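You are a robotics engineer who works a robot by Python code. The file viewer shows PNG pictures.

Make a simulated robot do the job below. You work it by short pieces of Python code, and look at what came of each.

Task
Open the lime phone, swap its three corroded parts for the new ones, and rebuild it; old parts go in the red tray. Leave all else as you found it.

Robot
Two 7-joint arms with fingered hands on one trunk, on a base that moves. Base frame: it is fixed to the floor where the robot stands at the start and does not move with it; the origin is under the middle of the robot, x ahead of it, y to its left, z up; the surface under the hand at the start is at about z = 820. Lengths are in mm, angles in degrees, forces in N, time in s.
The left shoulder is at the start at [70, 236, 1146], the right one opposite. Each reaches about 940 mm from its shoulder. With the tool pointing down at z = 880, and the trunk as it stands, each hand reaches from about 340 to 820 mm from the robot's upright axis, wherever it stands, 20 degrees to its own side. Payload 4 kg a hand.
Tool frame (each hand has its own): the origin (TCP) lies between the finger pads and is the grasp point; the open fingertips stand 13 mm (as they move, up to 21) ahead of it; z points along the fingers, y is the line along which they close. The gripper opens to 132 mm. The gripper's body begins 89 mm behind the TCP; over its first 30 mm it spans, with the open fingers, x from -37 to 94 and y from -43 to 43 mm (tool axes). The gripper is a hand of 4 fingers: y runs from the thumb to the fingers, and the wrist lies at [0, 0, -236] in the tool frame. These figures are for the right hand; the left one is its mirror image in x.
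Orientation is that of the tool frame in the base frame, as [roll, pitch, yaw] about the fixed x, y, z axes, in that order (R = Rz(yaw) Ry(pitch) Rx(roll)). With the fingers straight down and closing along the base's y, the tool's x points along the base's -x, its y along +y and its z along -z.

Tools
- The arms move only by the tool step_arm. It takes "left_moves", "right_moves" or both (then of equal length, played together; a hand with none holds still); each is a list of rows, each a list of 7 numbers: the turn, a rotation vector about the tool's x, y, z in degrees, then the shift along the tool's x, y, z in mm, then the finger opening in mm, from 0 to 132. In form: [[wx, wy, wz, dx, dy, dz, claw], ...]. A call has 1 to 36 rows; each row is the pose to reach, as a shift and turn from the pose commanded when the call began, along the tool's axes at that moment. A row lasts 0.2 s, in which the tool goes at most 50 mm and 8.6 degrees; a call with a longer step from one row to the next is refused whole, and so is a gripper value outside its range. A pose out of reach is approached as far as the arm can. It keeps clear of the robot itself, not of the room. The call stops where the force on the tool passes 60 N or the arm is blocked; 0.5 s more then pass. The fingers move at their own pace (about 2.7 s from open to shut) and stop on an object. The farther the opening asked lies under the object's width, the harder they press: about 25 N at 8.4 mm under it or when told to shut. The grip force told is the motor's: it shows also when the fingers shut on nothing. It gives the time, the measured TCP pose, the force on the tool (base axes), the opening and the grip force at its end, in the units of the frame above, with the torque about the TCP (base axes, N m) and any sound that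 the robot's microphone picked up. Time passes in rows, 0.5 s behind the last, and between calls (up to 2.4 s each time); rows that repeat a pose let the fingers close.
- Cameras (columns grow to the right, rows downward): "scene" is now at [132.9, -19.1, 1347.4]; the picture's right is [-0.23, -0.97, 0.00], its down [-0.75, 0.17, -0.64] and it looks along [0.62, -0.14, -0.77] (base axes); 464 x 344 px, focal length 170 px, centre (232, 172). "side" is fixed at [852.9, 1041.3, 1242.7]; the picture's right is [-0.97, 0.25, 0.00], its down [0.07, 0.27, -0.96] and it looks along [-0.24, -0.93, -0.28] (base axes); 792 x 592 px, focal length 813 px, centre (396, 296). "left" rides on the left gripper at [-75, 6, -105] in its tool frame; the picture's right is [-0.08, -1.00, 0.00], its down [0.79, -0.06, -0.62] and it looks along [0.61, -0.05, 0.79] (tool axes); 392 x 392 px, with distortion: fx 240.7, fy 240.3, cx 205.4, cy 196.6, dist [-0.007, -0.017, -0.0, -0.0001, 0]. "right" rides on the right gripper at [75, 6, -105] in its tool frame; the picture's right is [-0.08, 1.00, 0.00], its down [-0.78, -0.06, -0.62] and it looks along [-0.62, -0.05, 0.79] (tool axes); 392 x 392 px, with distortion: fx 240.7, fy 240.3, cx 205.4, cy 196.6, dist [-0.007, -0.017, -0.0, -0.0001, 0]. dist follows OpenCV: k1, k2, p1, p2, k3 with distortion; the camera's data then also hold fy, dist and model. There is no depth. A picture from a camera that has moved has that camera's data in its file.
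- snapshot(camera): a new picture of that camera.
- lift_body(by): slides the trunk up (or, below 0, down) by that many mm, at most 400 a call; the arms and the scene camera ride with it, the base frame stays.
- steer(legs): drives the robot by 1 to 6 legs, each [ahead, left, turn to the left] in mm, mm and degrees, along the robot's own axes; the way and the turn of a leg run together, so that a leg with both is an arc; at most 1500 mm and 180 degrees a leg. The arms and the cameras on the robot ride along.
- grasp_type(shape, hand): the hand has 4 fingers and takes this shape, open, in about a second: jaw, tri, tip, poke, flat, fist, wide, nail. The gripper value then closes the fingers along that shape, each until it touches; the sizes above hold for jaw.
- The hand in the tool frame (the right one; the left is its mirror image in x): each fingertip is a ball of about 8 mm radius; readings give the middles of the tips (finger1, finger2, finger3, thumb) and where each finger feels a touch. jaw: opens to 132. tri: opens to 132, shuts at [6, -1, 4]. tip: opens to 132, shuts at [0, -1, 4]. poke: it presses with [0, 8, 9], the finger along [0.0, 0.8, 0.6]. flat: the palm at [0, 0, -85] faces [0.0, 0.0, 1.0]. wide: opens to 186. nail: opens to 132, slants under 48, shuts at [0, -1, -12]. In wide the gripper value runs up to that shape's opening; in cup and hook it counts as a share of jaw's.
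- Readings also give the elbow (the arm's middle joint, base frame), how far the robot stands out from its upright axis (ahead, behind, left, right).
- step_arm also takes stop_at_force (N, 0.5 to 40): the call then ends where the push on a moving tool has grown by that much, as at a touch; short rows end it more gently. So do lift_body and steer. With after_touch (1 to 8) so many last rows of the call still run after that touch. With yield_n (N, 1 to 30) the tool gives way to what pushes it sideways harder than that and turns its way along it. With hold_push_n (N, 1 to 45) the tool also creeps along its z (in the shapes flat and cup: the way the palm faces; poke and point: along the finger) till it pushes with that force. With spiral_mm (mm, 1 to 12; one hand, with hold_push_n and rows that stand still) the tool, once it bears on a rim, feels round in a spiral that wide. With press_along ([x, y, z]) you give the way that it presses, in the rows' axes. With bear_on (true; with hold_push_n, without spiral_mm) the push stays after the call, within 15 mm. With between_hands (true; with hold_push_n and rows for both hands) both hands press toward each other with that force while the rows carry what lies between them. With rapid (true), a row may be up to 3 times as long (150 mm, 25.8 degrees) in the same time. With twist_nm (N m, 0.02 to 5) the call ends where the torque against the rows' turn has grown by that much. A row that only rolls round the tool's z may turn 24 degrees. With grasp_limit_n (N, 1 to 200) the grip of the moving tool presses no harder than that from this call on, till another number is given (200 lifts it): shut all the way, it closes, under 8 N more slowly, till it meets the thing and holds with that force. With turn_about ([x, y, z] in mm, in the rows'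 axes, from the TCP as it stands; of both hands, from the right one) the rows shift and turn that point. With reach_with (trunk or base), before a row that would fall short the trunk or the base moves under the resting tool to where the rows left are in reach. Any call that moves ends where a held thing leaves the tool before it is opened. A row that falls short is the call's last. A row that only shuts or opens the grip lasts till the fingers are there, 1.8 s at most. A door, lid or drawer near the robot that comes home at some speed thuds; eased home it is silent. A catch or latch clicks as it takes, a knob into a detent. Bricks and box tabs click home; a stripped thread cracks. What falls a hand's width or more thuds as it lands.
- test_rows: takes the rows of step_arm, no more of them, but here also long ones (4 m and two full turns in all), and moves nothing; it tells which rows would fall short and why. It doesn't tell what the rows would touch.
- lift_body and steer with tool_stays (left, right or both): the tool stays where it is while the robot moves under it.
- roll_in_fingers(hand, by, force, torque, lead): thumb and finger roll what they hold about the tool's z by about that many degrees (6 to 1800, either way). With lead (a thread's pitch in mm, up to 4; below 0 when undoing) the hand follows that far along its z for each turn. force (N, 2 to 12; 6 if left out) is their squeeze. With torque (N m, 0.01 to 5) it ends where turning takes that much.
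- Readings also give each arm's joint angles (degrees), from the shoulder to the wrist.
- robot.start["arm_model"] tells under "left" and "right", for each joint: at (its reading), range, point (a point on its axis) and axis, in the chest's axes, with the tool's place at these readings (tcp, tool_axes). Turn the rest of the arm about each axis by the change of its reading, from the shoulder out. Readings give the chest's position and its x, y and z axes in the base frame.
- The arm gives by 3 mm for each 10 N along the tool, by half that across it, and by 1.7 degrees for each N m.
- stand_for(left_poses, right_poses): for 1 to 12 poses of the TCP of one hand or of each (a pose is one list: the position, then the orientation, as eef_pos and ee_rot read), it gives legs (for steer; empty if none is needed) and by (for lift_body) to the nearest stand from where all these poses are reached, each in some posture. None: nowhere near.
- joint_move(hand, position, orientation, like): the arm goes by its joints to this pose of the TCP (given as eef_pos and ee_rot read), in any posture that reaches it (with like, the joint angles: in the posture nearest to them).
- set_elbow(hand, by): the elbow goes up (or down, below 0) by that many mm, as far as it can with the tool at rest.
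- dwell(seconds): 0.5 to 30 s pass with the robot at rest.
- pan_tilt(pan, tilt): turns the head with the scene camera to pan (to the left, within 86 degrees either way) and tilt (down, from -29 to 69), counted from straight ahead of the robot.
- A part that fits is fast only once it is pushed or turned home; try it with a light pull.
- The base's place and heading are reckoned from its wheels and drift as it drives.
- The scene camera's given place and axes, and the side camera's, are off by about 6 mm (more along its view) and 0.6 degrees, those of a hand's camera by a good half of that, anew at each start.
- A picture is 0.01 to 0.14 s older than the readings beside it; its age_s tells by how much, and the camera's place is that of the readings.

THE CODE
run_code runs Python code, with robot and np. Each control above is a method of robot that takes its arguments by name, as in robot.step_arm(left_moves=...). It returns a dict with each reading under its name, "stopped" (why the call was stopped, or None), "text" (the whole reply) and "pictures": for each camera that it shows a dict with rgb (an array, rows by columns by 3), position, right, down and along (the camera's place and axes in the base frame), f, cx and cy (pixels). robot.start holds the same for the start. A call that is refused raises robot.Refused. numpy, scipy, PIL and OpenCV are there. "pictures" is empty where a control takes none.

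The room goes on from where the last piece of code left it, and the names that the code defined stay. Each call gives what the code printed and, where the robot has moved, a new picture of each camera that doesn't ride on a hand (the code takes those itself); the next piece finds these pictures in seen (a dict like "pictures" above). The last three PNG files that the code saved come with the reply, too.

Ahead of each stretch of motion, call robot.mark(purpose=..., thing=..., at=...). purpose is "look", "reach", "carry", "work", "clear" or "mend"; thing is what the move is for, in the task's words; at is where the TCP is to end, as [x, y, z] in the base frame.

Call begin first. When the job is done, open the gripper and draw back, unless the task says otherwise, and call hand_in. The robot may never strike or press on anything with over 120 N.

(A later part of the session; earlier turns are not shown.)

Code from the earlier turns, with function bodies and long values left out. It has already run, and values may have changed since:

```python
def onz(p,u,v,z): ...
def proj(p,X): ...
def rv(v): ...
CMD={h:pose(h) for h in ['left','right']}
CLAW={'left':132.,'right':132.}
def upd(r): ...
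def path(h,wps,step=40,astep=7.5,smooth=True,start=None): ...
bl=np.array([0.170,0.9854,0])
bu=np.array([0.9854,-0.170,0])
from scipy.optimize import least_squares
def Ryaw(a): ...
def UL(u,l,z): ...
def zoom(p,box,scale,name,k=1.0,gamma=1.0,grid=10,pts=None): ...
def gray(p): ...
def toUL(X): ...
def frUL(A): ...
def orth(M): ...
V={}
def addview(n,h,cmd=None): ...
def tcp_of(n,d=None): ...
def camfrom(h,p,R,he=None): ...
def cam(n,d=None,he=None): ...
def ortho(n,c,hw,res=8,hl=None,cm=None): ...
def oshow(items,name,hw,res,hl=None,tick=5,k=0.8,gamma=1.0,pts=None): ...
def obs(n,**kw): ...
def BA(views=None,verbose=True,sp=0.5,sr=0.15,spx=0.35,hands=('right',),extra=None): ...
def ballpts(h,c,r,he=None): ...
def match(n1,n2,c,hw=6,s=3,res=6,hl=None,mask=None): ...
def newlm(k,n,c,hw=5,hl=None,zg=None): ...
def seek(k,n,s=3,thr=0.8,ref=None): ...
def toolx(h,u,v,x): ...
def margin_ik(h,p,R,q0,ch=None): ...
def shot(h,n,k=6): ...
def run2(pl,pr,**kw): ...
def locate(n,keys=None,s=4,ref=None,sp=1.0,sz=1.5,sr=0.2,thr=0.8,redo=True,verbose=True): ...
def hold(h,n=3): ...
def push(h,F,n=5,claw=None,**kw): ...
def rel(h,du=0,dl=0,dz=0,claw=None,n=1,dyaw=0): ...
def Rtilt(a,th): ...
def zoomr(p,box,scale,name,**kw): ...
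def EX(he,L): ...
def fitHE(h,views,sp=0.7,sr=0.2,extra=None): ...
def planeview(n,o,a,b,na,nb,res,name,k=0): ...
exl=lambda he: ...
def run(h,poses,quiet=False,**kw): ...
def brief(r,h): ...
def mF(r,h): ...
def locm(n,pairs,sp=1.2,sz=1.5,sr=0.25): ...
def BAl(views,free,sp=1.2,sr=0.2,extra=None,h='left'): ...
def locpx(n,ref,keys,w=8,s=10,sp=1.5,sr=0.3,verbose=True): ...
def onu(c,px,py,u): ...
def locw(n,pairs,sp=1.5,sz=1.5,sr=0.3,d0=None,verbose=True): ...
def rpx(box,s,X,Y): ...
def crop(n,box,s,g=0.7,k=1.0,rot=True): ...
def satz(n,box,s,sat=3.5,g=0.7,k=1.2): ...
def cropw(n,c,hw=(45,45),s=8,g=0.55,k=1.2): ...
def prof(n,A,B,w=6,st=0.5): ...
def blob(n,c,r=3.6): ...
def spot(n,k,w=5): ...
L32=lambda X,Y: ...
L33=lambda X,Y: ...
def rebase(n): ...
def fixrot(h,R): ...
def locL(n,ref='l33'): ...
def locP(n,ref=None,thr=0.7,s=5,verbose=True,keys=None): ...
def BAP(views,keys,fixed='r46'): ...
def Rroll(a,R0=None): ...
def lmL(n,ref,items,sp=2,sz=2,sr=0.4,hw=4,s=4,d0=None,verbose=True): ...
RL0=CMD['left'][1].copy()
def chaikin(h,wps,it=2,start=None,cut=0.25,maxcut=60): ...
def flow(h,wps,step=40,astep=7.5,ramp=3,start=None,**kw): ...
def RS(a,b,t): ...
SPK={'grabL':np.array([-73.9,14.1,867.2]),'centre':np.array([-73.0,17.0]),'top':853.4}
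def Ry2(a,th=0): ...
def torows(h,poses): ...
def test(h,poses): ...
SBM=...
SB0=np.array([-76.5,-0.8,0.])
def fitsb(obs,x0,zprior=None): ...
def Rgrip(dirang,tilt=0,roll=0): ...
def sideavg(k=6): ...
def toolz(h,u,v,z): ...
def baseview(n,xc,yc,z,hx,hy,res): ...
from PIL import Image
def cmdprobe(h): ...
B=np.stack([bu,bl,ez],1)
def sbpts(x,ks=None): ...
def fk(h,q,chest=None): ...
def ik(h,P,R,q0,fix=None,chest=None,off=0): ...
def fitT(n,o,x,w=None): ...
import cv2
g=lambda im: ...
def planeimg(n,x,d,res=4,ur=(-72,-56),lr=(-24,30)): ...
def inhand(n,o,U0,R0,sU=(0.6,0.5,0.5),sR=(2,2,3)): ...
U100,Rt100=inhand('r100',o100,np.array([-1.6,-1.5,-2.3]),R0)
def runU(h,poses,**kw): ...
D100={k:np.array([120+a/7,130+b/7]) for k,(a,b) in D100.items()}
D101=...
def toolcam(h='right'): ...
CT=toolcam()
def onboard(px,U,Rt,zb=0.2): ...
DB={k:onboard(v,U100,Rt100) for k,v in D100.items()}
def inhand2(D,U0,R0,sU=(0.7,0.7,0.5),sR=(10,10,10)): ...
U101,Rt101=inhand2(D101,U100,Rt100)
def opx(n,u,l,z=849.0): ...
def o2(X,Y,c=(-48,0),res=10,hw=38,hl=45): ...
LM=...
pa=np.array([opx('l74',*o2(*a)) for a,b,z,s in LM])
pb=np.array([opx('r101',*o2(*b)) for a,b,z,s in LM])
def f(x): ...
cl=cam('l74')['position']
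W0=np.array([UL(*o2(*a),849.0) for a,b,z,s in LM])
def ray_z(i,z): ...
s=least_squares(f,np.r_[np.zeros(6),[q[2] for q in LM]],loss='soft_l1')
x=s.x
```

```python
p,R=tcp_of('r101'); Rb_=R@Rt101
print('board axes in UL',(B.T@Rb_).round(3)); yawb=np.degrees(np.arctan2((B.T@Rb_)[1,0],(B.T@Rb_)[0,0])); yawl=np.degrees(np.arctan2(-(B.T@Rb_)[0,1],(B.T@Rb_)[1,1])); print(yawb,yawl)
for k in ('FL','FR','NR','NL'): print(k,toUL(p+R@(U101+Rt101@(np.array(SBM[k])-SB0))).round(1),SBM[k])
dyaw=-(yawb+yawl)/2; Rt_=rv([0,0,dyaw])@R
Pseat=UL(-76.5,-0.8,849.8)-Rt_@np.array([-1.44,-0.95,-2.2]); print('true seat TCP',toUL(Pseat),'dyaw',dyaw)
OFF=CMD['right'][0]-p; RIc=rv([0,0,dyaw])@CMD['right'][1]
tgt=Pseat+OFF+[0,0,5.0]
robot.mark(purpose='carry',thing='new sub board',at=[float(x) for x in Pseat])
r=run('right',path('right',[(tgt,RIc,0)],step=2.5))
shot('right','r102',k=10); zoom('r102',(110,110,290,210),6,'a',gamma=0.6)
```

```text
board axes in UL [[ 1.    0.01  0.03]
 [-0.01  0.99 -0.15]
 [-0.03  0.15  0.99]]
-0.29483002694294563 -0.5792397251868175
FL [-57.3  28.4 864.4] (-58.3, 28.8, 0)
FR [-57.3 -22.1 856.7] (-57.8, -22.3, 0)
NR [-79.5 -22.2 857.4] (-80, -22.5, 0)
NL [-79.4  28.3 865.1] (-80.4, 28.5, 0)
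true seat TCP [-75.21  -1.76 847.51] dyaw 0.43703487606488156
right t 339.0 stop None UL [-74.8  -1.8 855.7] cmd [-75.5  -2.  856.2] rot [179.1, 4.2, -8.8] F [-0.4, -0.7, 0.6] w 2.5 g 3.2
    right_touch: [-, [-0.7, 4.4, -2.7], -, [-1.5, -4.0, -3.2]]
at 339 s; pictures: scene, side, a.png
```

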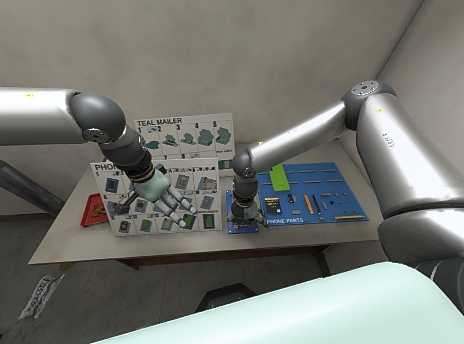

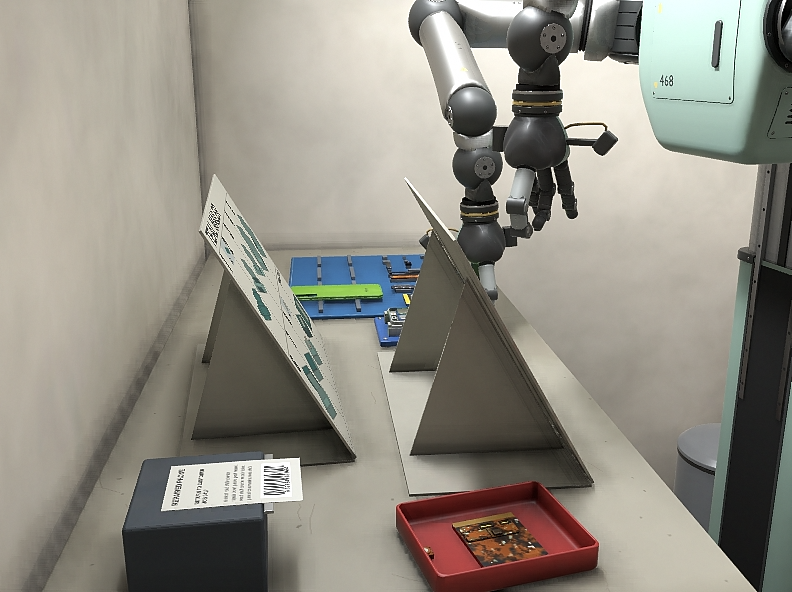

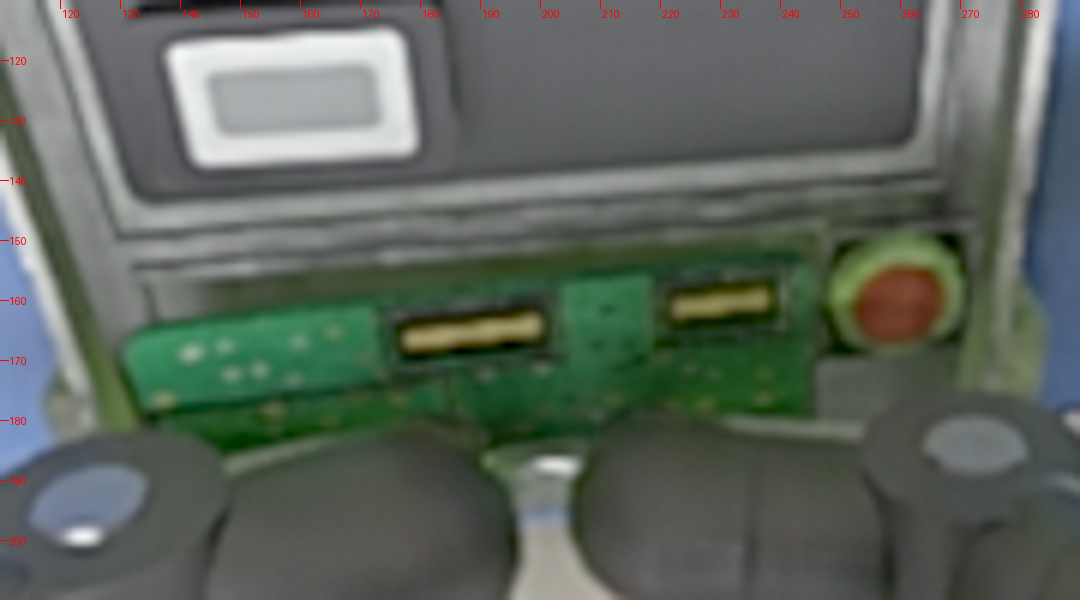

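```python
SBLM=[(-43.4,14.1,852.4),(-38.7,22.3,852.5),(-38.6,5.9,852.6),(-48.3,5.8,852.5),(-48.3,22.1,852.4),(-64.0,-29.8,851.8),(-33.0,-0.4,848.7),(-51.6,-30.2,849.2),(-52.3,28.5,849.2)]
lmL('r102','r101',SBLM,sp=2,sz=2,sr=0.3,hw=3.5)
def dots(n,ref,Dref,hw=3,s=3,up=6):
    out={}
    A=cv2.resize(V[ref]['rgb'],None,fx=up,fy=up,interpolation=cv2.INTER_CUBIC); Bm=cv2.resize(V[n]['rgb'],None,fx=up,fy=up,interpolation=cv2.INTER_CUBIC)
    for k,(x,y) in Dref.items():
        X,Y=int(round(x*up)),int(round(y*up)); h=hw*up; S=s*up
        m=cv2.matchTemplate(Bm[Y-h-S:Y+h+S,X-h-S:X+h+S],A[Y-h:Y+h,X-h:X+h],cv2.TM_CCOEFF_NORMED); _,mx,_,(a,b)=cv2.minMaxLoc(m)
        if mx>0.8: out[k]=np.array([x+(a-S)/up,y+(b-S)/up])
    return out
D102=dots('r102','r101',D101); print(len(D102))
U102,Rt102=inhand2(D102,U101,Rt101)
def corners(n,U,Rt):
    p,R=tcp_of(n)
    for k in ('FL','FR','NR','NL'): print(k,toUL(p+R@(U+Rt@(np.array(SBM[k])-SB0))).round(1),SBM[k][:2])
corners('r102',U102,Rt102)
oshow([('r102',(-64,0,850.5))],'b',14,12,hl=42,gamma=0.6)
```

```text
r102 UL [-74.57  -1.37 853.06] cmd [-75.46  -1.98 856.17] drot [ 0.01 -0.07  0.3 ] res [3.2 0.2 0.1 0.1 0.1 0.2 0.1 0.1 0.1]
20
dU [-0.14  0.07 -0.07] dR [-4.1 -0.2 -0.4] sd [0.12 0.06 0.24 0.69 1.2  0.45] rms 0.21194830619228563
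FL [-58.1  29.1 857.1] (-58.3, 28.8)
FR [-57.1 -21.8 853. ] (-57.8, -22.3)
NR [-79.3 -22.3 853.8] (-80, -22.5)
NL [-80.2  28.6 857.8] (-80.4, 28.5)
at 339 s; pictures: b.png
```

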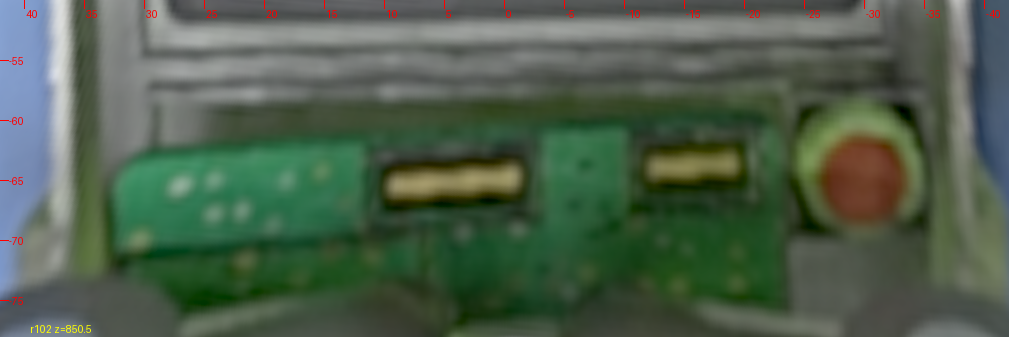

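```python
p,R=CMD['right']; Rn=rv([0,0,-0.5])@R; tgt=p-0.45*bu-0.3*bl+[0,0,-4.0]
r=run('right',[(p+(tgt-p)*np.array([1,1,.3]),Rn,0),(p+(tgt-p)*np.array([1,1,.7]),Rn,0),(tgt,Rn,0),(tgt,Rn,0),(tgt,Rn,0)])
shot('right','r103',k=10); zoom('r103',(110,110,290,210),6,'a',gamma=0.6)
SBLM=SBLM[1:]
lmL('r103','r101',SBLM,sp=2,sz=2,sr=0.3,hw=3.5)
D103=dots('r103','r102',D102); print(len(D103)); U103,Rt103=inhand2(D103,U102,Rt102); corners('r103',U103,Rt103)
```

```text
right t 340.1 stop None UL [-75.9  -2.2 850.6] cmd [-75.9  -2.3 852.2] rot [179.0, 4.1, -9.3] F [0.3, 1.1, 0.5] w 2.4 g 3.8
    left_mean force: [-0.27, 0.27, -0.06] | right_mean force: [0.25, 0.21, 0.81] | right_touch: [-, [-0.5, 3.9, -2.9], -, [-0.5, -5.9, -2.8]]
r103 UL [-75.82  -1.58 849.13] cmd [-75.91  -2.28 852.17] drot [ 0.01 -0.03  0.27] res [0.1 0.1 0.2 0.1 0.1 0.2 0.1 0.1]
18
dU [-0.15 -0.02  0.01] dR [-2.2 -2.1 -0.4] sd [0.12 0.06 0.25 0.77 1.33 0.47] rms 0.25532257293050914
FL [-59.4  29.  851.3] (-58.3, 28.8)
FR [-58.6 -22.1 849.2] (-57.8, -22.3)
NR [-80.7 -22.5 850.8] (-80, -22.5)
NL [-81.5  28.5 852.9] (-80.4, 28.5)
at 340 s; pictures: scene, side, a.png
```

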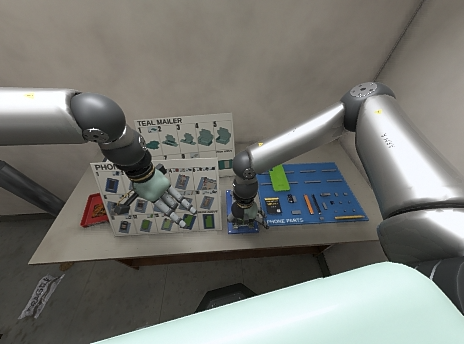

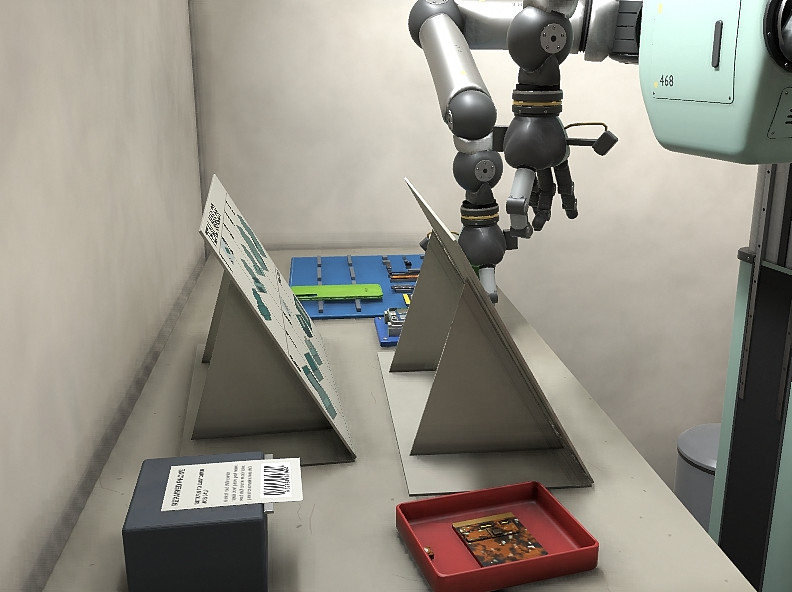

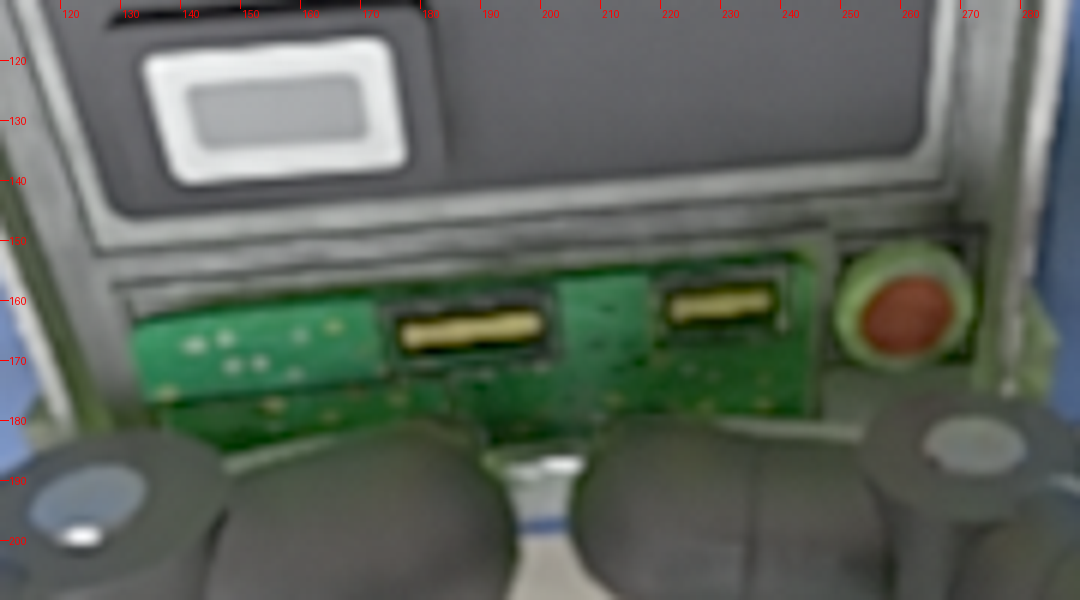

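```python
p,R=CMD['right']; robot.mark(purpose='work',thing='new sub board',at=[float(x) for x in Pseat])
tg=[p+0.4*bu*min(1,(i+1)/2)+[0,0,-0.55*(i+1)] for i in range(5)]
r=run('right',[(q,R,0) for q in tg]+[(tg[-1],R,0)]*2)
shot('right','r104',k=10); zoom('r104',(110,110,290,210),6,'a',gamma=0.6)
lmL('r104','r101',SBLM,sp=2,sz=2,sr=0.3,hw=3.5)
D104=dots('r104','r103',D103); print(len(D104)); U104,Rt104=inhand2(D104,U103,Rt103); corners('r104',U104,Rt104)
```

```text
right t 341.6 stop None UL [-77.1  -2.9 849.4] cmd [-75.5  -2.3 849.4] rot [178.9, 4.2, -9.2] F [-0.7, 0.7, 3.4] w 3.4 g 4.1
    left_mean force: [0.21, 0.18, 0.18] | right_mean force: [-0.7, 1.2, 3.03] | right_touch: [-, [-0.4, 4.5, -3.9], -, [-2.8, -4.7, -3.4]] | heard: snap
r104 UL [-75.83  -1.82 847.3 ] cmd [-75.51  -2.28 849.42] drot [ 0.02 -0.01  0.25] res [0.1 0.1 0.2 0.1 0.2 0.2 0.1 0.1]
17
dU [-0.13 -0.11 -0.35] dR [-2.2 -1.4 -0.2] sd [0.15 0.09 0.32 0.86 1.48 0.52] rms 0.25783976009995463
FL [-59.7  28.9 848.3] (-58.3, 28.8)
FR [-58.6 -22.2 848.1] (-57.8, -22.3)
NR [-80.7 -22.6 850.2] (-80, -22.5)
NL [-81.7  28.4 850.4] (-80.4, 28.5)
at 342 s; pictures: scene, side, a.png
```

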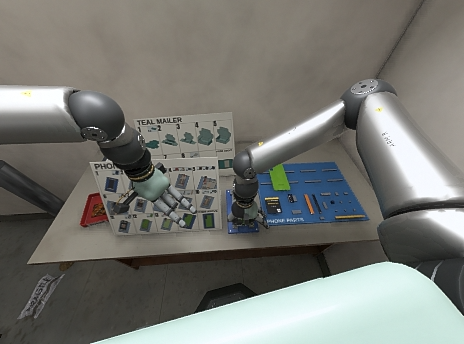

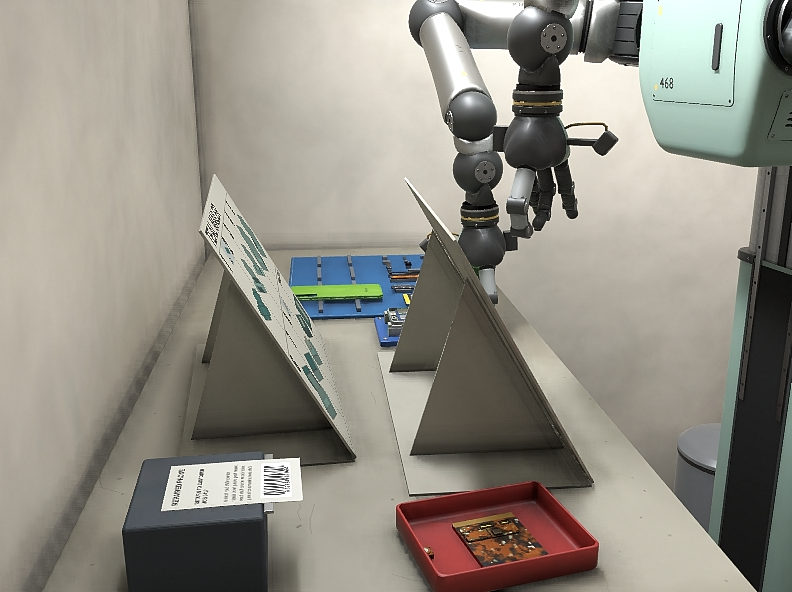

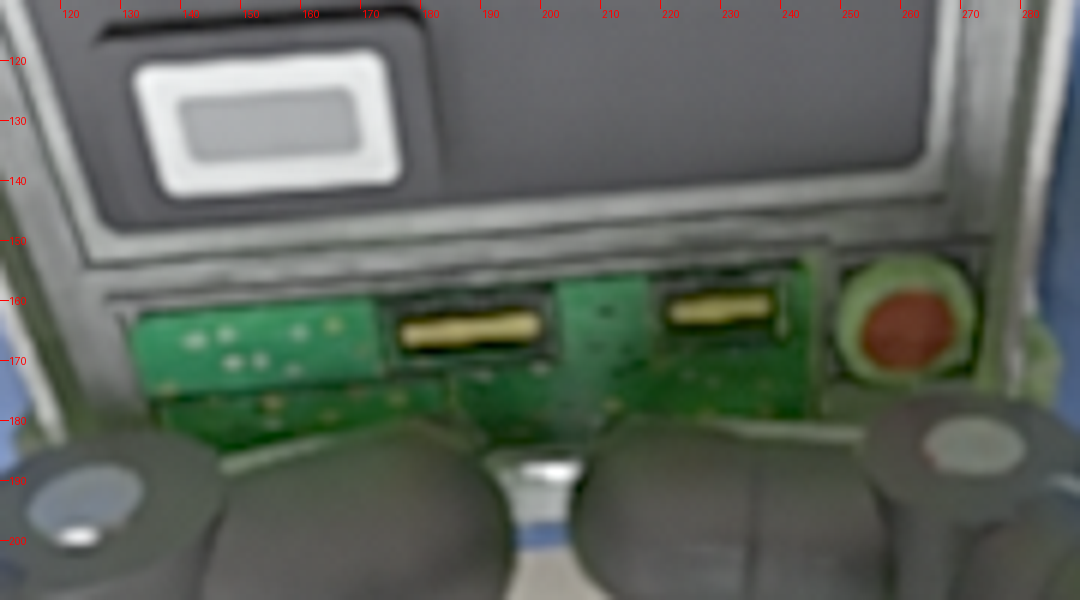

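```python
p,R=CMD['right']; q=p-0.3*bu+0.7*bl+[0,0,1.25]
r=run('right',[(p+(q-p)*.5,R,0),(q,R,0),(q,R,0),(q,R,0),(q,R,0)])
shot('right','r105',k=8); zoom('r105',(110,110,290,210),6,'a',gamma=0.6)
lmL('r105','r101',SBLM,sp=2,sz=2,sr=0.3,hw=3.5)
D105=dots('r105','r104',D104); U105,Rt105=inhand2(D105,U104,Rt104); corners('r105',U105,Rt105)
```

```text
right t 342.7 stop None UL [-77.1  -2.6 849.7] cmd [-75.8  -1.6 850.7] rot [179.0, 4.2, -9.3] F [0.5, 0.9, 0.1] w 3.0 g 4.3
    left_mean force: [-0.16, 0.05, -0.04] | right_mean force: [-0.13, 0.23, -0.16] | right_touch: [-, [-2.1, 3.0, -3.5], -, [-3.4, -5.1, -2.9]]
r105 UL [-75.84  -1.81 847.48] cmd [-75.81  -1.58 850.67] drot [ 0.01 -0.06  0.28] res [0.  0.2 0.3 0.  0.2 0.4 0.1 0.2]
dU [ 0.03 -0.01  0.  ] dR [ 0.2 -1.3  0.1] sd [0.16 0.09 0.31 0.89 1.45 0.52] rms 0.27730345587694616
FL [-59.7  28.9 848.2] (-58.3, 28.8)
FR [-58.7 -22.2 847.8] (-57.8, -22.3)
NR [-80.8 -22.6 850.4] (-80, -22.5)
NL [-81.6  28.4 850.8] (-80.4, 28.5)
at 343 s; pictures: scene, side, a.png
```

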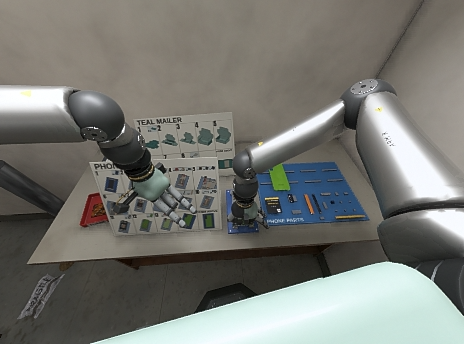

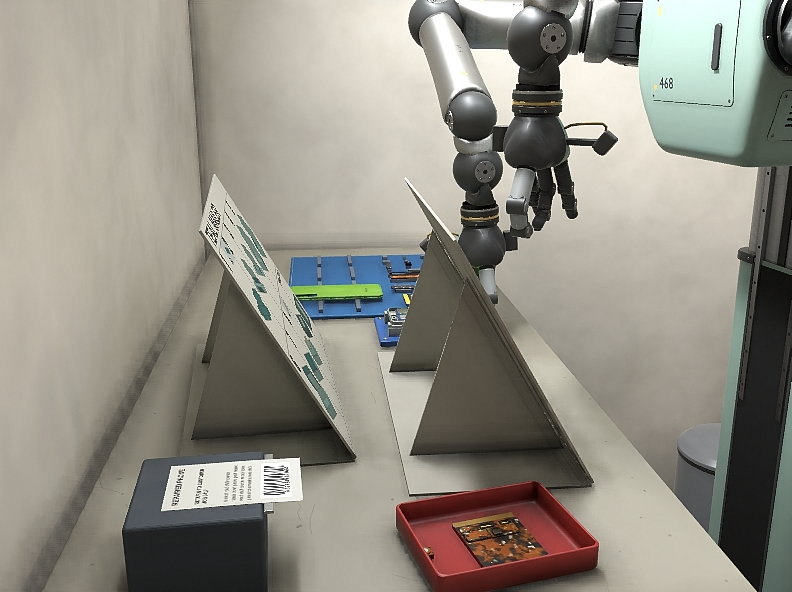

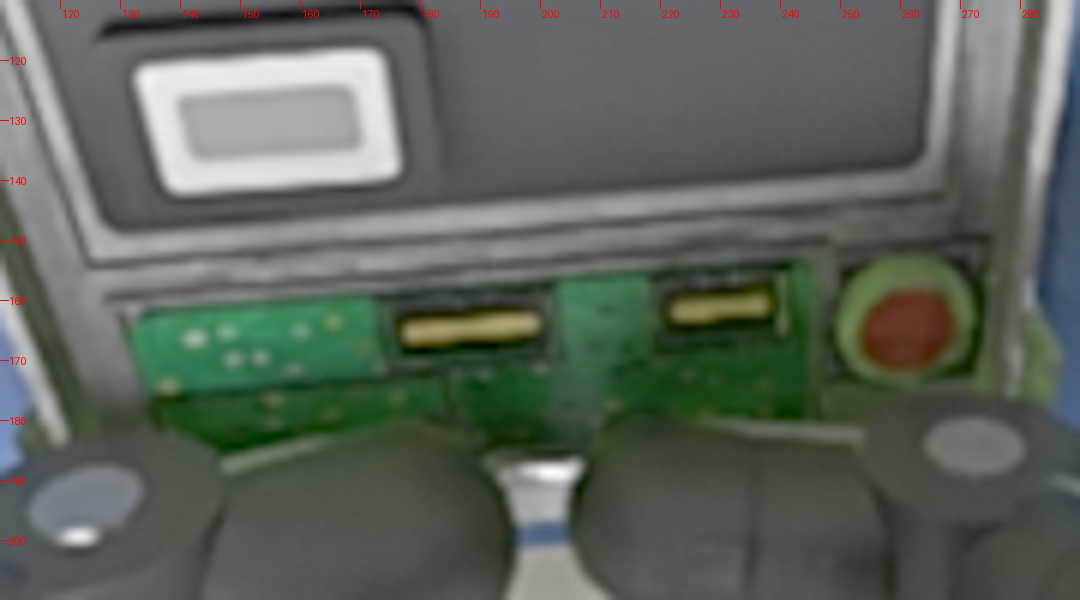

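```python
p,R=CMD['right']; q=p+[0,0,0.42]
r=run('right',[(q,R,0)]*4)
shot('right','r106',k=6); lmL('r106','r101',SBLM,sp=2,sz=2,sr=0.3,hw=3.5)
```

```text
right t 343.6 stop None UL [-77.1  -2.6 849.7] cmd [-75.8  -1.6 851.1] rot [179.0, 4.2, -9.3] F [0.2, 0.0, 0.4] w 3.0 g 3.4
    left_mean force: [0.06, -0.05, -0.02] | right_mean force: [0.27, 0.18, -0.12] | right_touch: [-, [-1.6, 3.9, -3.8], -, [-2.6, -5.4, -3.1]]
r106 UL [-75.83  -1.81 847.49] cmd [-75.81  -1.58 851.09] drot [ 0.04 -0.07  0.3 ] res [0.1 0.2 0.3 0.  0.1 0.4 0.1 0.2]
at 344 s; pictures: scene, side
```

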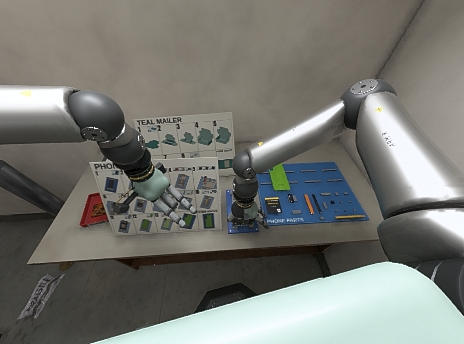

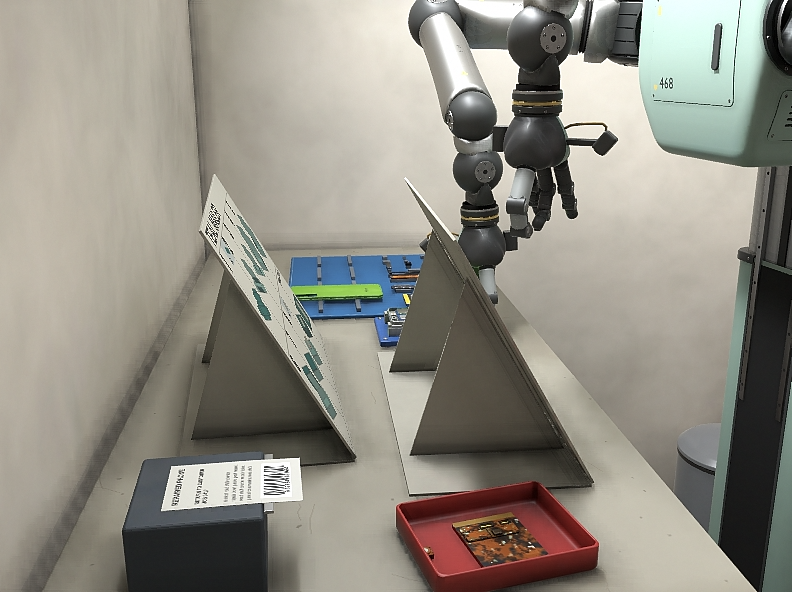

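```python
print(SPK)
PLs=UL(-44.5,12,882)
robot.mark(purpose='reach',thing='speaker',at=[float(x) for x in UL(-44.5,11,865)])
upd(robot.grasp_type(shape='tip',hand='left')); CLAW['left']=132
p,R=CMD['right']
RC=Rroll(-1.0)
pr=[(p,R,8),(p+[0,0,2],R,9),(p+[0,0,8],R,10)]
st=(pr[-1][0],R); CLAW['right']=10
pr+=flow('right',[(p+[0,0,50],R,12),(UL(-30,-300,905),RC,13),(UL(3.5,-404,880),RC,13),(UL(3.5,-404,862),RC,13)],step=42,astep=7,ramp=2,start=st)
pl=[(CMD['left'][0],CMD['left'][1],132-12*i) for i in range(1,4)]; CLAW['left']=96
pl+=flow('left',[(UL(-76,30,1022),RL0,20),(UL(-50,12,930),RL0,10.5),(PLs,RL0,10.5)],step=30,astep=6,ramp=3)
print(len(pr),len(pl))
for i in range(max(len(pl),len(pr))): print(toUL(pl[min(i,len(pl)-1)][0]).round(0),round(pl[min(i,len(pl)-1)][2]),toUL(pr[min(i,len(pr)-1)][0]).round(0))
print(test('left',pl)[:100]); print(test('right',pr)[:100])
```

```text
{'grabL': array([-73.9,  14.1, 867.2]), 'centre': array([-73.,  17.]), 'top': 853.4, 'park': array([-44.5,  11. , 865. ])}
16 18
[ -82.  250. 1032.] 120 [-76.  -2. 851.]
[ -82.  250. 1032.] 108 [-76.  -2. 853.]
[ -82.  250. 1032.] 96 [-76.  -2. 859.]
[ -82.  243. 1032.] 93 [-76.  -2. 874.]
[ -81.  230. 1031.] 89 [-74. -16. 893.]
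[ -81.  207. 1030.] 81 [-68. -55. 900.]
[ -80.  179. 1029.] 71 [-61. -96. 902.]
[ -79.  149. 1027.] 61 [ -55. -138.  903.]
[ -78.  120. 1026.] 51 [ -49. -179.  903.]
[ -77.   92. 1021.] 41 [ -42. -218.  903.]
[ -75.   63. 1015.] 31 [ -35. -259.  903.]
[ -71.   38. 1003.] 22 [ -27. -300.  900.]
[-64.  22. 981.] 16 [ -17. -341.  895.]
[-57.  17. 953.] 13 [  -5. -377.  886.]
[-50.  13. 925.] 11 [   2. -401.  875.]
[-47.  12. 903.] 10 [   3. -404.  862.]
[-45.  12. 889.] 10 [   3. -404.  862.]
[-44.  12. 882.] 10 [   3. -404.  862.]
left hand would fall short: row 9, 10, 11, 12, 13, 14, 15, 16, 17, 18 (row 9: the arm would meet the
every row is in reach
right fingertips at the last pose, as now bent (base frame): [[408.0, -626.0,
at 345 s; pictures: scene, side
```

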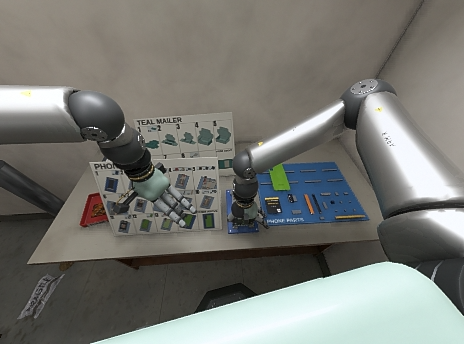

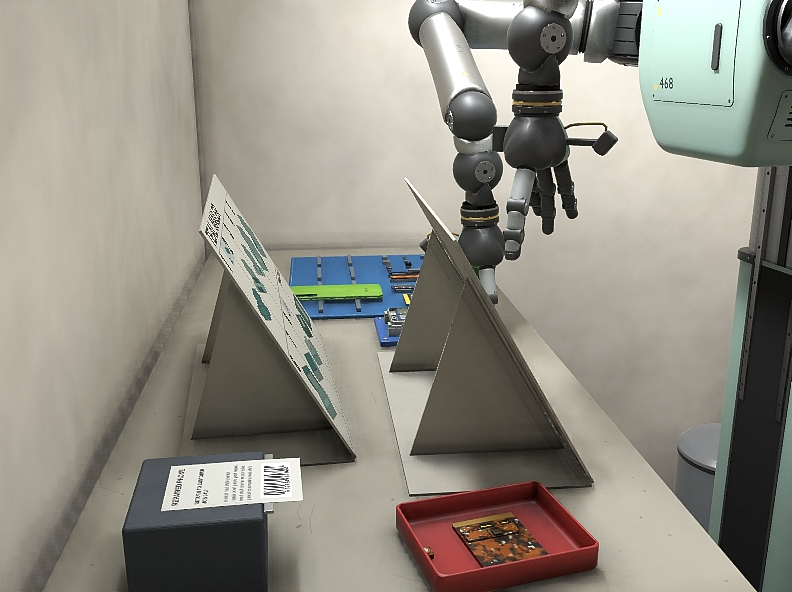

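```python
pr2=pr+[pr[-1]]*(len(pl)-len(pr))
t=robot.test_rows(left_moves=torows('left',pl),right_moves=torows('right',pr2))['text']; print(t[:400])
if t.startswith('every row'):
    r=run2(pl,pr2,grasp_limit_n=7)
    shot('left','l96'); shot('right','r107')
    zoom('l96',(60,60,340,330),4,'a'); zoom('r107',(110,90,290,240),6,'b')
```

```text
every row is in reach
left fingertips at the last pose, as now bent (base frame): [[386.0, -212.0, 896.0], [414.0, -188.0, 880.0], [432.0, -219.0, 897.0], [438.0, -44.0, 877.0]]
right fingertips at the last pose, as now bent (base frame): [[408.0, -626.0, 865.0], [398.0, -543.0, 872.0], [363.0, -619.0, 864.0], [402.0, -522.0, 873.0]]
left t 349.8 stop None UL [-42.9  12.9 882.6] cmd [-44.5  12.  882. ] rot [178.7, -0.8, -9.3] F [0.2, -0.1, -0.6] w 10.9 g 0.1
right t 349.8 stop None UL [   3.4 -404.6  862.4] cmd [   3.5 -404.   862. ] rot [179.0, -0.2, -9.1] F [-0.1, 0.6, 0.1] w 12.2 g 0.1
at 350 s; pictures: scene, side, a.png, b.png
```

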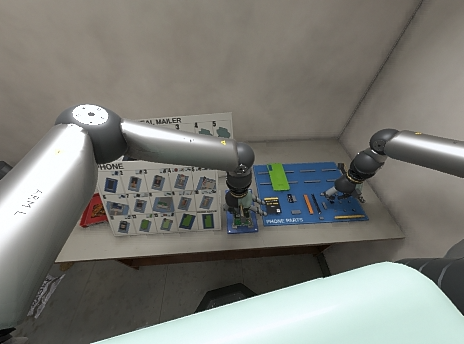

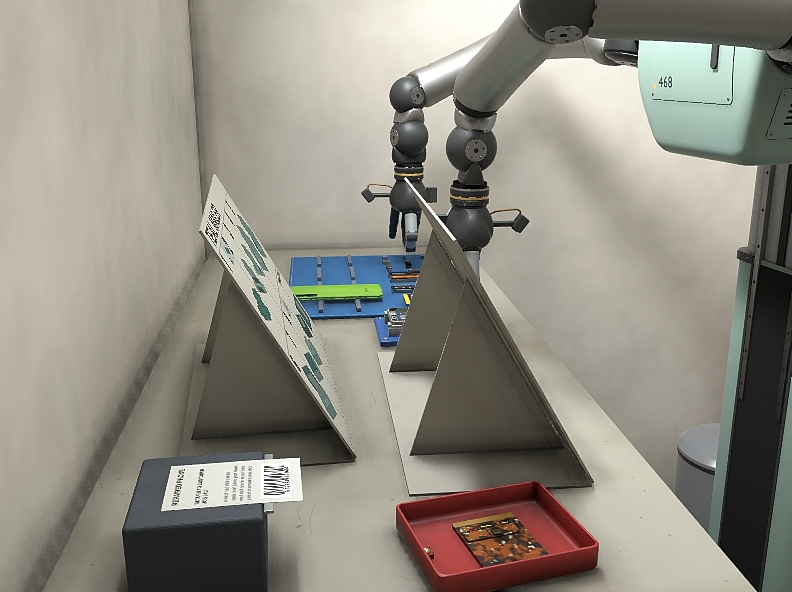

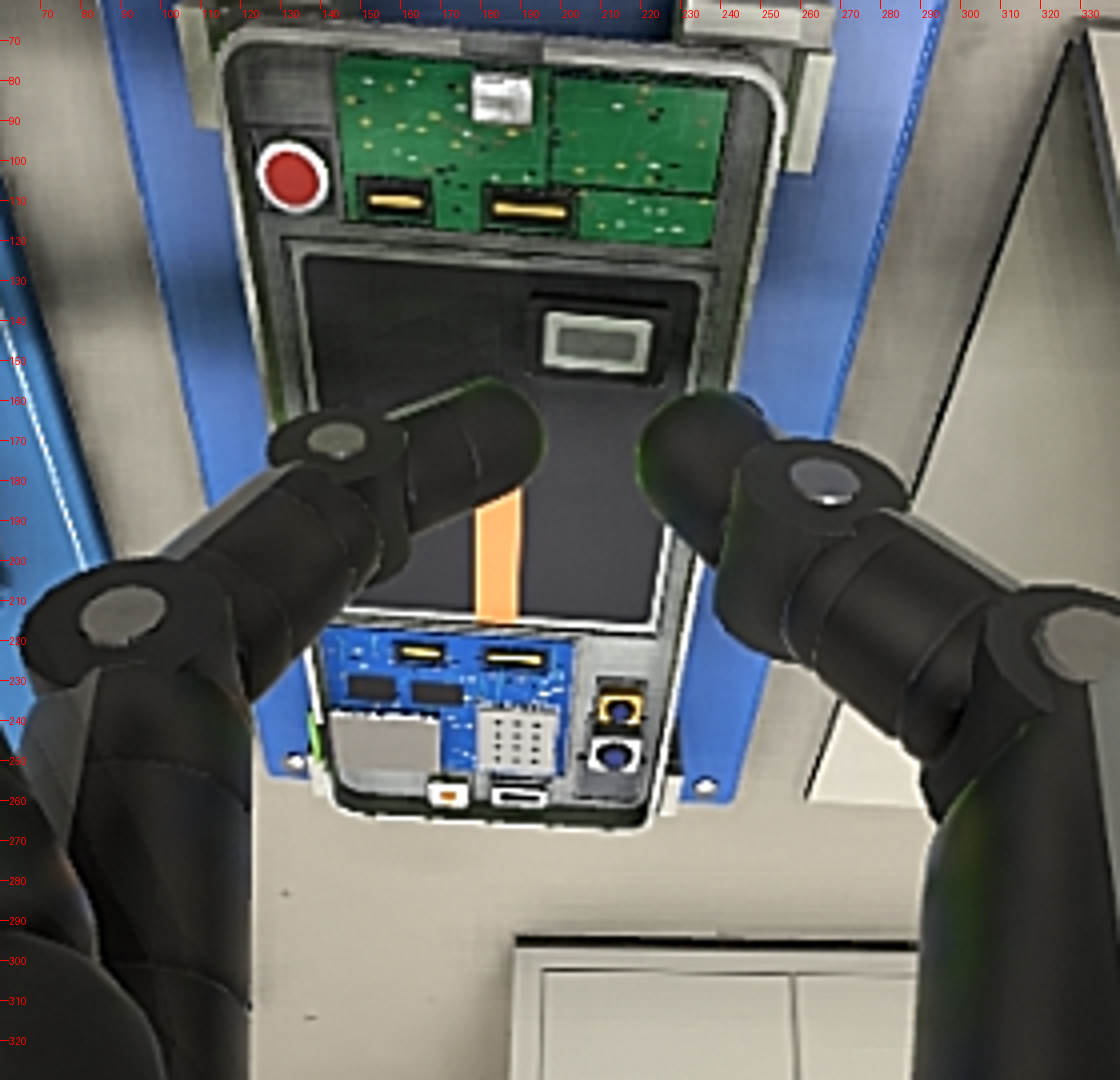

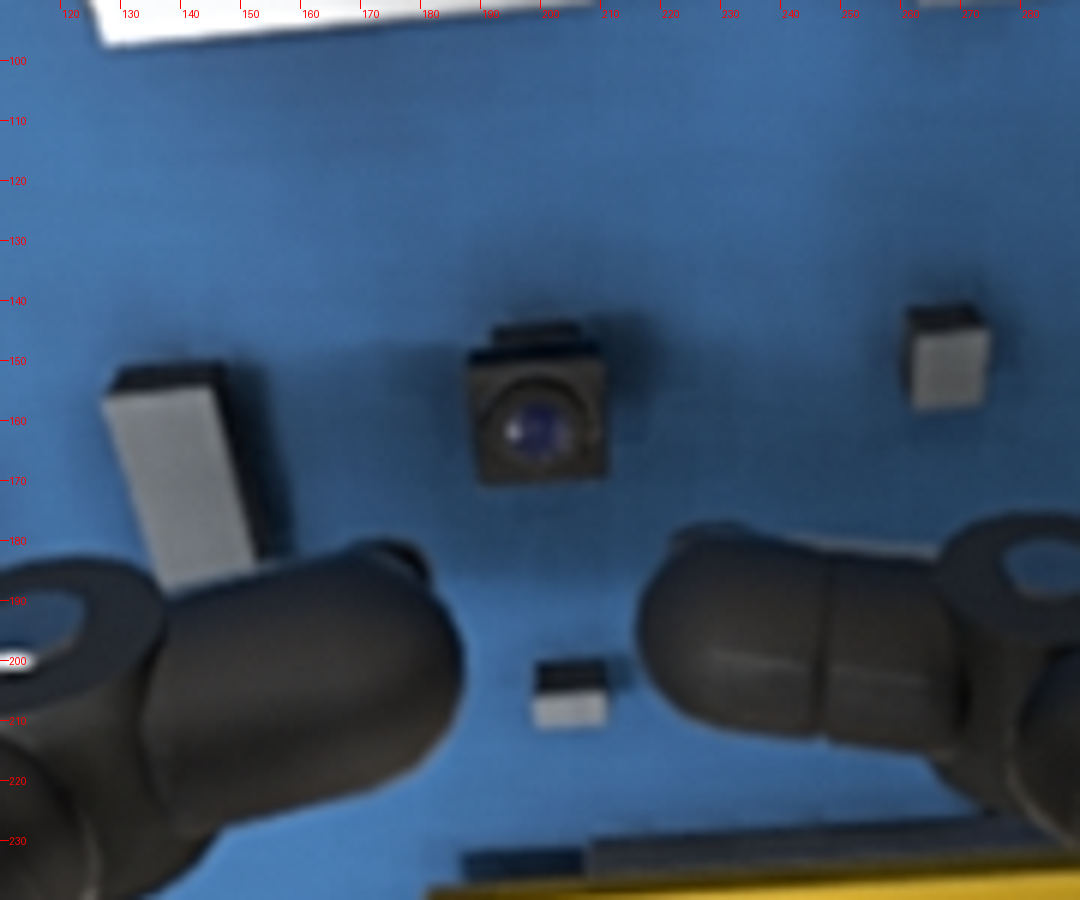

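```python
L96=[(-64.0,-29.8,851.8),(-81,-34,853.6),(-81,34,853.6),(89.26,53.75,831.83),(90.1,-51.39,831.83),(39.06,25.71,852.48),(26,3,850.9),(26,-14,850.9),(56.45,7.36,851.69),(-51.6,-30.2,849.2),(-86,30,848.3)]
lmL('l96','l74',L96,sp=2,sz=2,sr=0.8,s=5)
print(B.T@V['l96']['d'][3:])
oshow([('l96',(-60,0,850.5))],'b',26,12,hl=42,gamma=0.8)
oshow([('l74',(-60,0,850.5))],'a',26,12,hl=42,gamma=0.8)
for c in [(-62,3.1,850.9),(-62,-15.6,850.9),(-43.4,14.1,852.4)]: print(c,match('l74','l96',np.array(c),4,2))
```

```text
l96 UL [-40.45  13.81 882.4 ] cmd [-44.5  12.  882. ] drot [-0.33 -0.23  0.11] res [0.3 0.8 2.  1.  0.3 1.3]
[-0.28 -0.28  0.11]
(-62, 3.1, 850.9) (array([-61.65,   2.76, 850.9 ]), 0.918046772480011)
(-62, -15.6, 850.9) (array([-61.77, -15.64, 850.9 ]), 0.8336077332496643)
(-43.4, 14.1, 852.4) (array([-42.9 ,  15.67, 852.4 ]), 0.9671101570129395)
at 350 s; pictures: b.png, a.png
```

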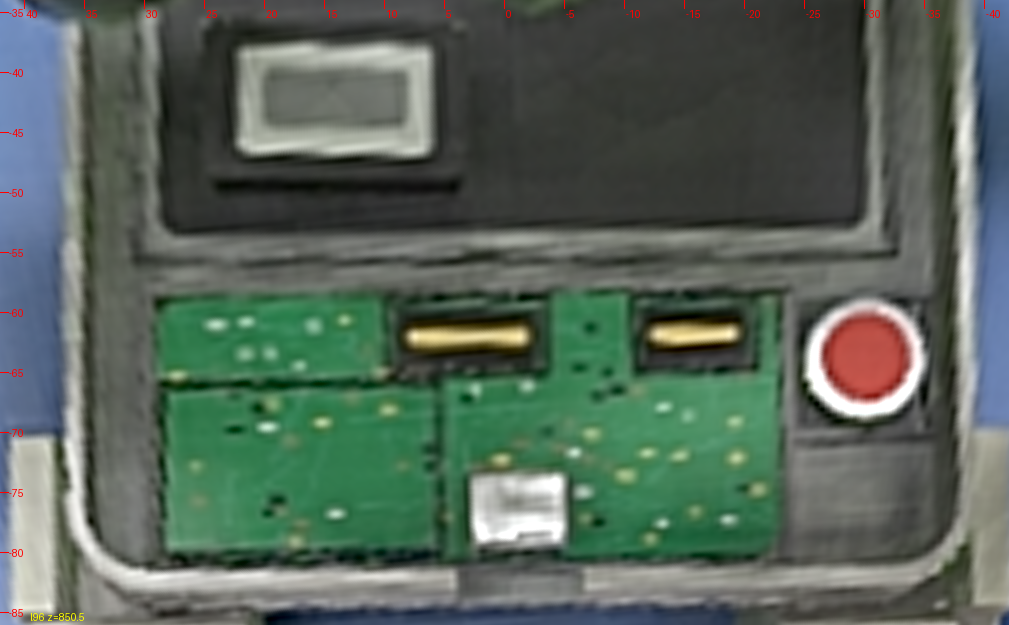

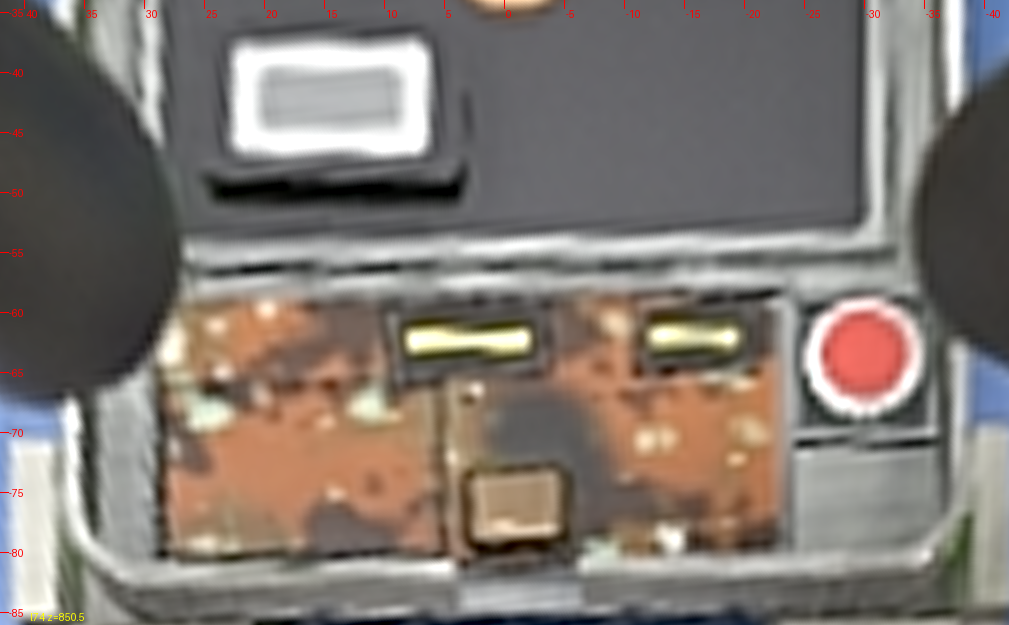

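```python
L96b=[(-64.0,-29.8,851.8),(-81,-34,853.6),(-81,34,853.6),(89.26,53.75,831.83),(90.1,-51.39,831.83),(39.06,25.71,852.48),(26,3,850.9),(26,-14,850.9),(56.45,7.36,851.69),(-51.6,-30.2,849.2),(-86,30,848.3),(-62,3.1,850.9),(-62,-15.6,850.9),(-38.7,22.3,852.5),(-48.3,5.8,852.5)]
lmL('l96','l74',L96b,sp=2,sz=2,sr=0.8,s=2,d0=V['l96']['d'].copy()); print(B.T@V['l96']['d'][3:])
p,R=tcp_of('l96'); OFFL=CMD['left'][0]-p
RLc=rv(-V['l96']['d'][3:]*0.7)@CMD['left'][1]
tgt=UL(-43.7,11.6,866.8)+OFFL
robot.mark(purpose='reach',thing='speaker',at=[float(x) for x in UL(-43.7,11.6,866)])
ps=path('left',[(tgt+[0,0,6],RLc,10.5),(tgt,RLc,10.5)],step=4.5)
r=run('left',ps+[ps[-1]]*2)
shot('left','l97'); zoom('l97',(110,80,290,230),6,'a',gamma=0.7)
LN=[(-64.0,-29.8,851.8),(-81,-34,853.6),(-81,34,853.6),(89.26,53.75,831.83),(90.1,-51.39,831.83),(-62,3.1,850.9),(-62,-15.6,850.9),(-76.5,-0.8,852.4),(-62,21,849.9),(-69.5,19.5,849.9),(-73,-15,849.9),(-51.6,-30.2,849.2)]
lmL('l97','l96',LN,sp=2,sz=2,sr=0.4)
```

```text
l96 UL [-40.66  14.18 882.19] cmd [-44.5  12.  882. ] drot [-0.77 -0.29  0.13] res [0.3 0.6 2.2 0.8 0.4 1.6 0.6 0.2 0.4 0.3]
[-0.71 -0.42  0.13]
left t 351.3 stop None UL [-45.1   9.7 867.5] cmd [-47.5   9.4 866.6] rot [179.4, -0.6, -9.2] F [-0.7, -0.4, -0.5] w 10.9 g 0.0
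    left_mean force: [-0.17, 0.41, -0.27] | right_mean force: [-0.15, -0.44, -0.06]
l97 UL [-43.    10.22 866.97] cmd [-47.53   9.42 866.61] drot [-0.52 -0.37  0.17] res [0.2 0.1 0.3 0.1 0.1 1.2 0.1 0.5 0.1 0.1 0.2 0.1]
at 351 s; pictures: scene, side, a.png
```

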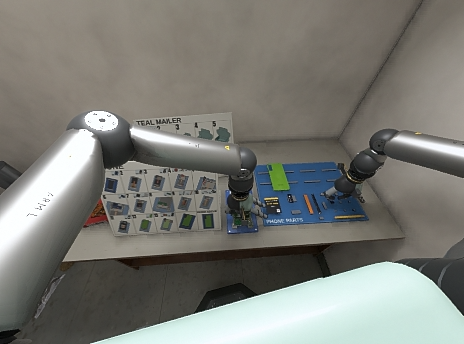

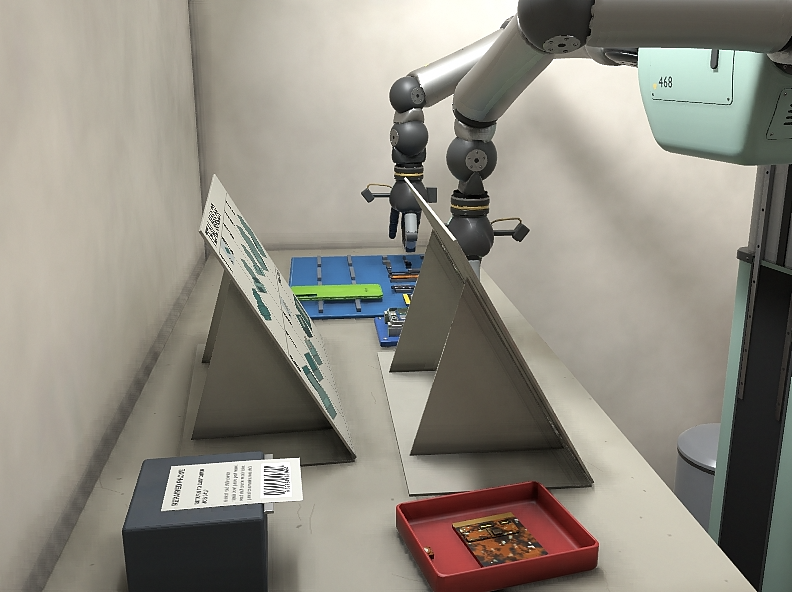

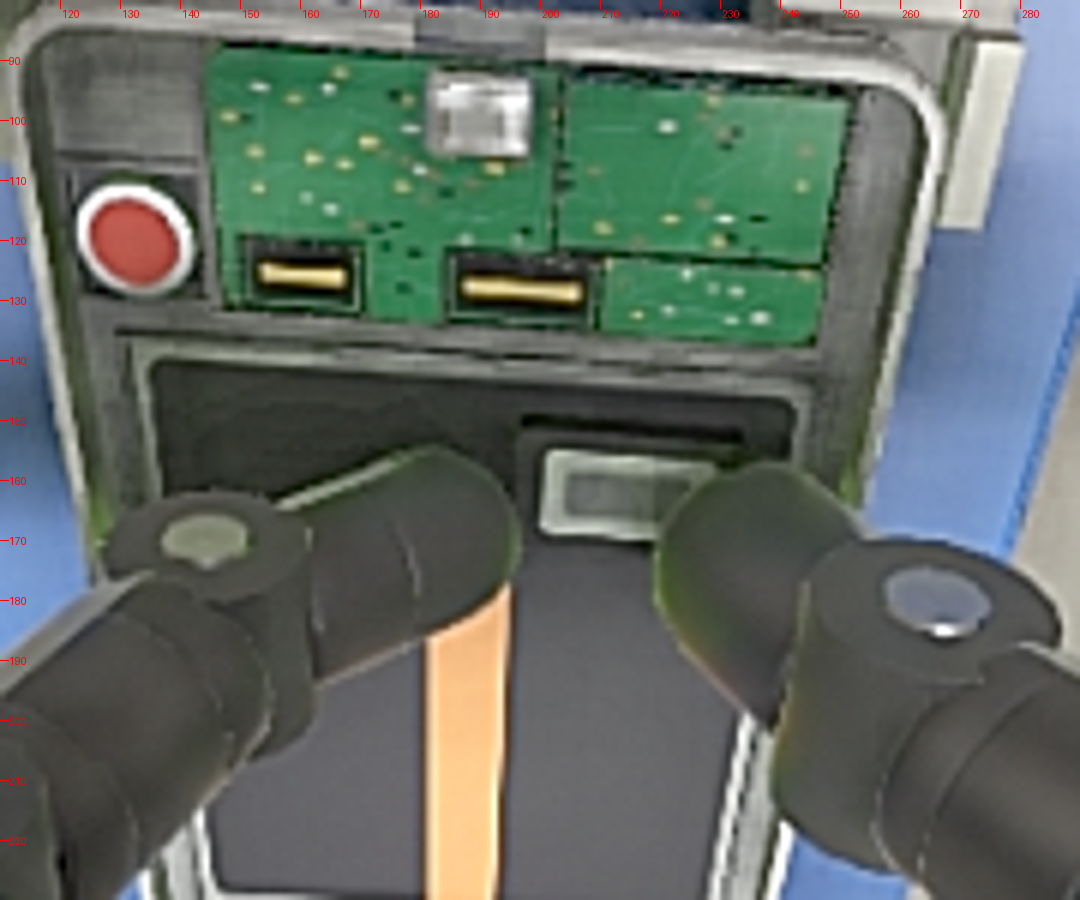

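```python
ims=[]
for n in ('l69','l70','l73','l97'):
    zoom(n,(160,130,260,200),6,'tmp',gamma=0.6); ims.append(np.asarray(Image.open('tmp.png')))
import os; os.remove('tmp.png')
Image.fromarray(np.concatenate([np.concatenate(ims[:2],1),np.concatenate(ims[2:],1)],0)).save('a.png')
```

```text
at 351 s; pictures: a.png
```

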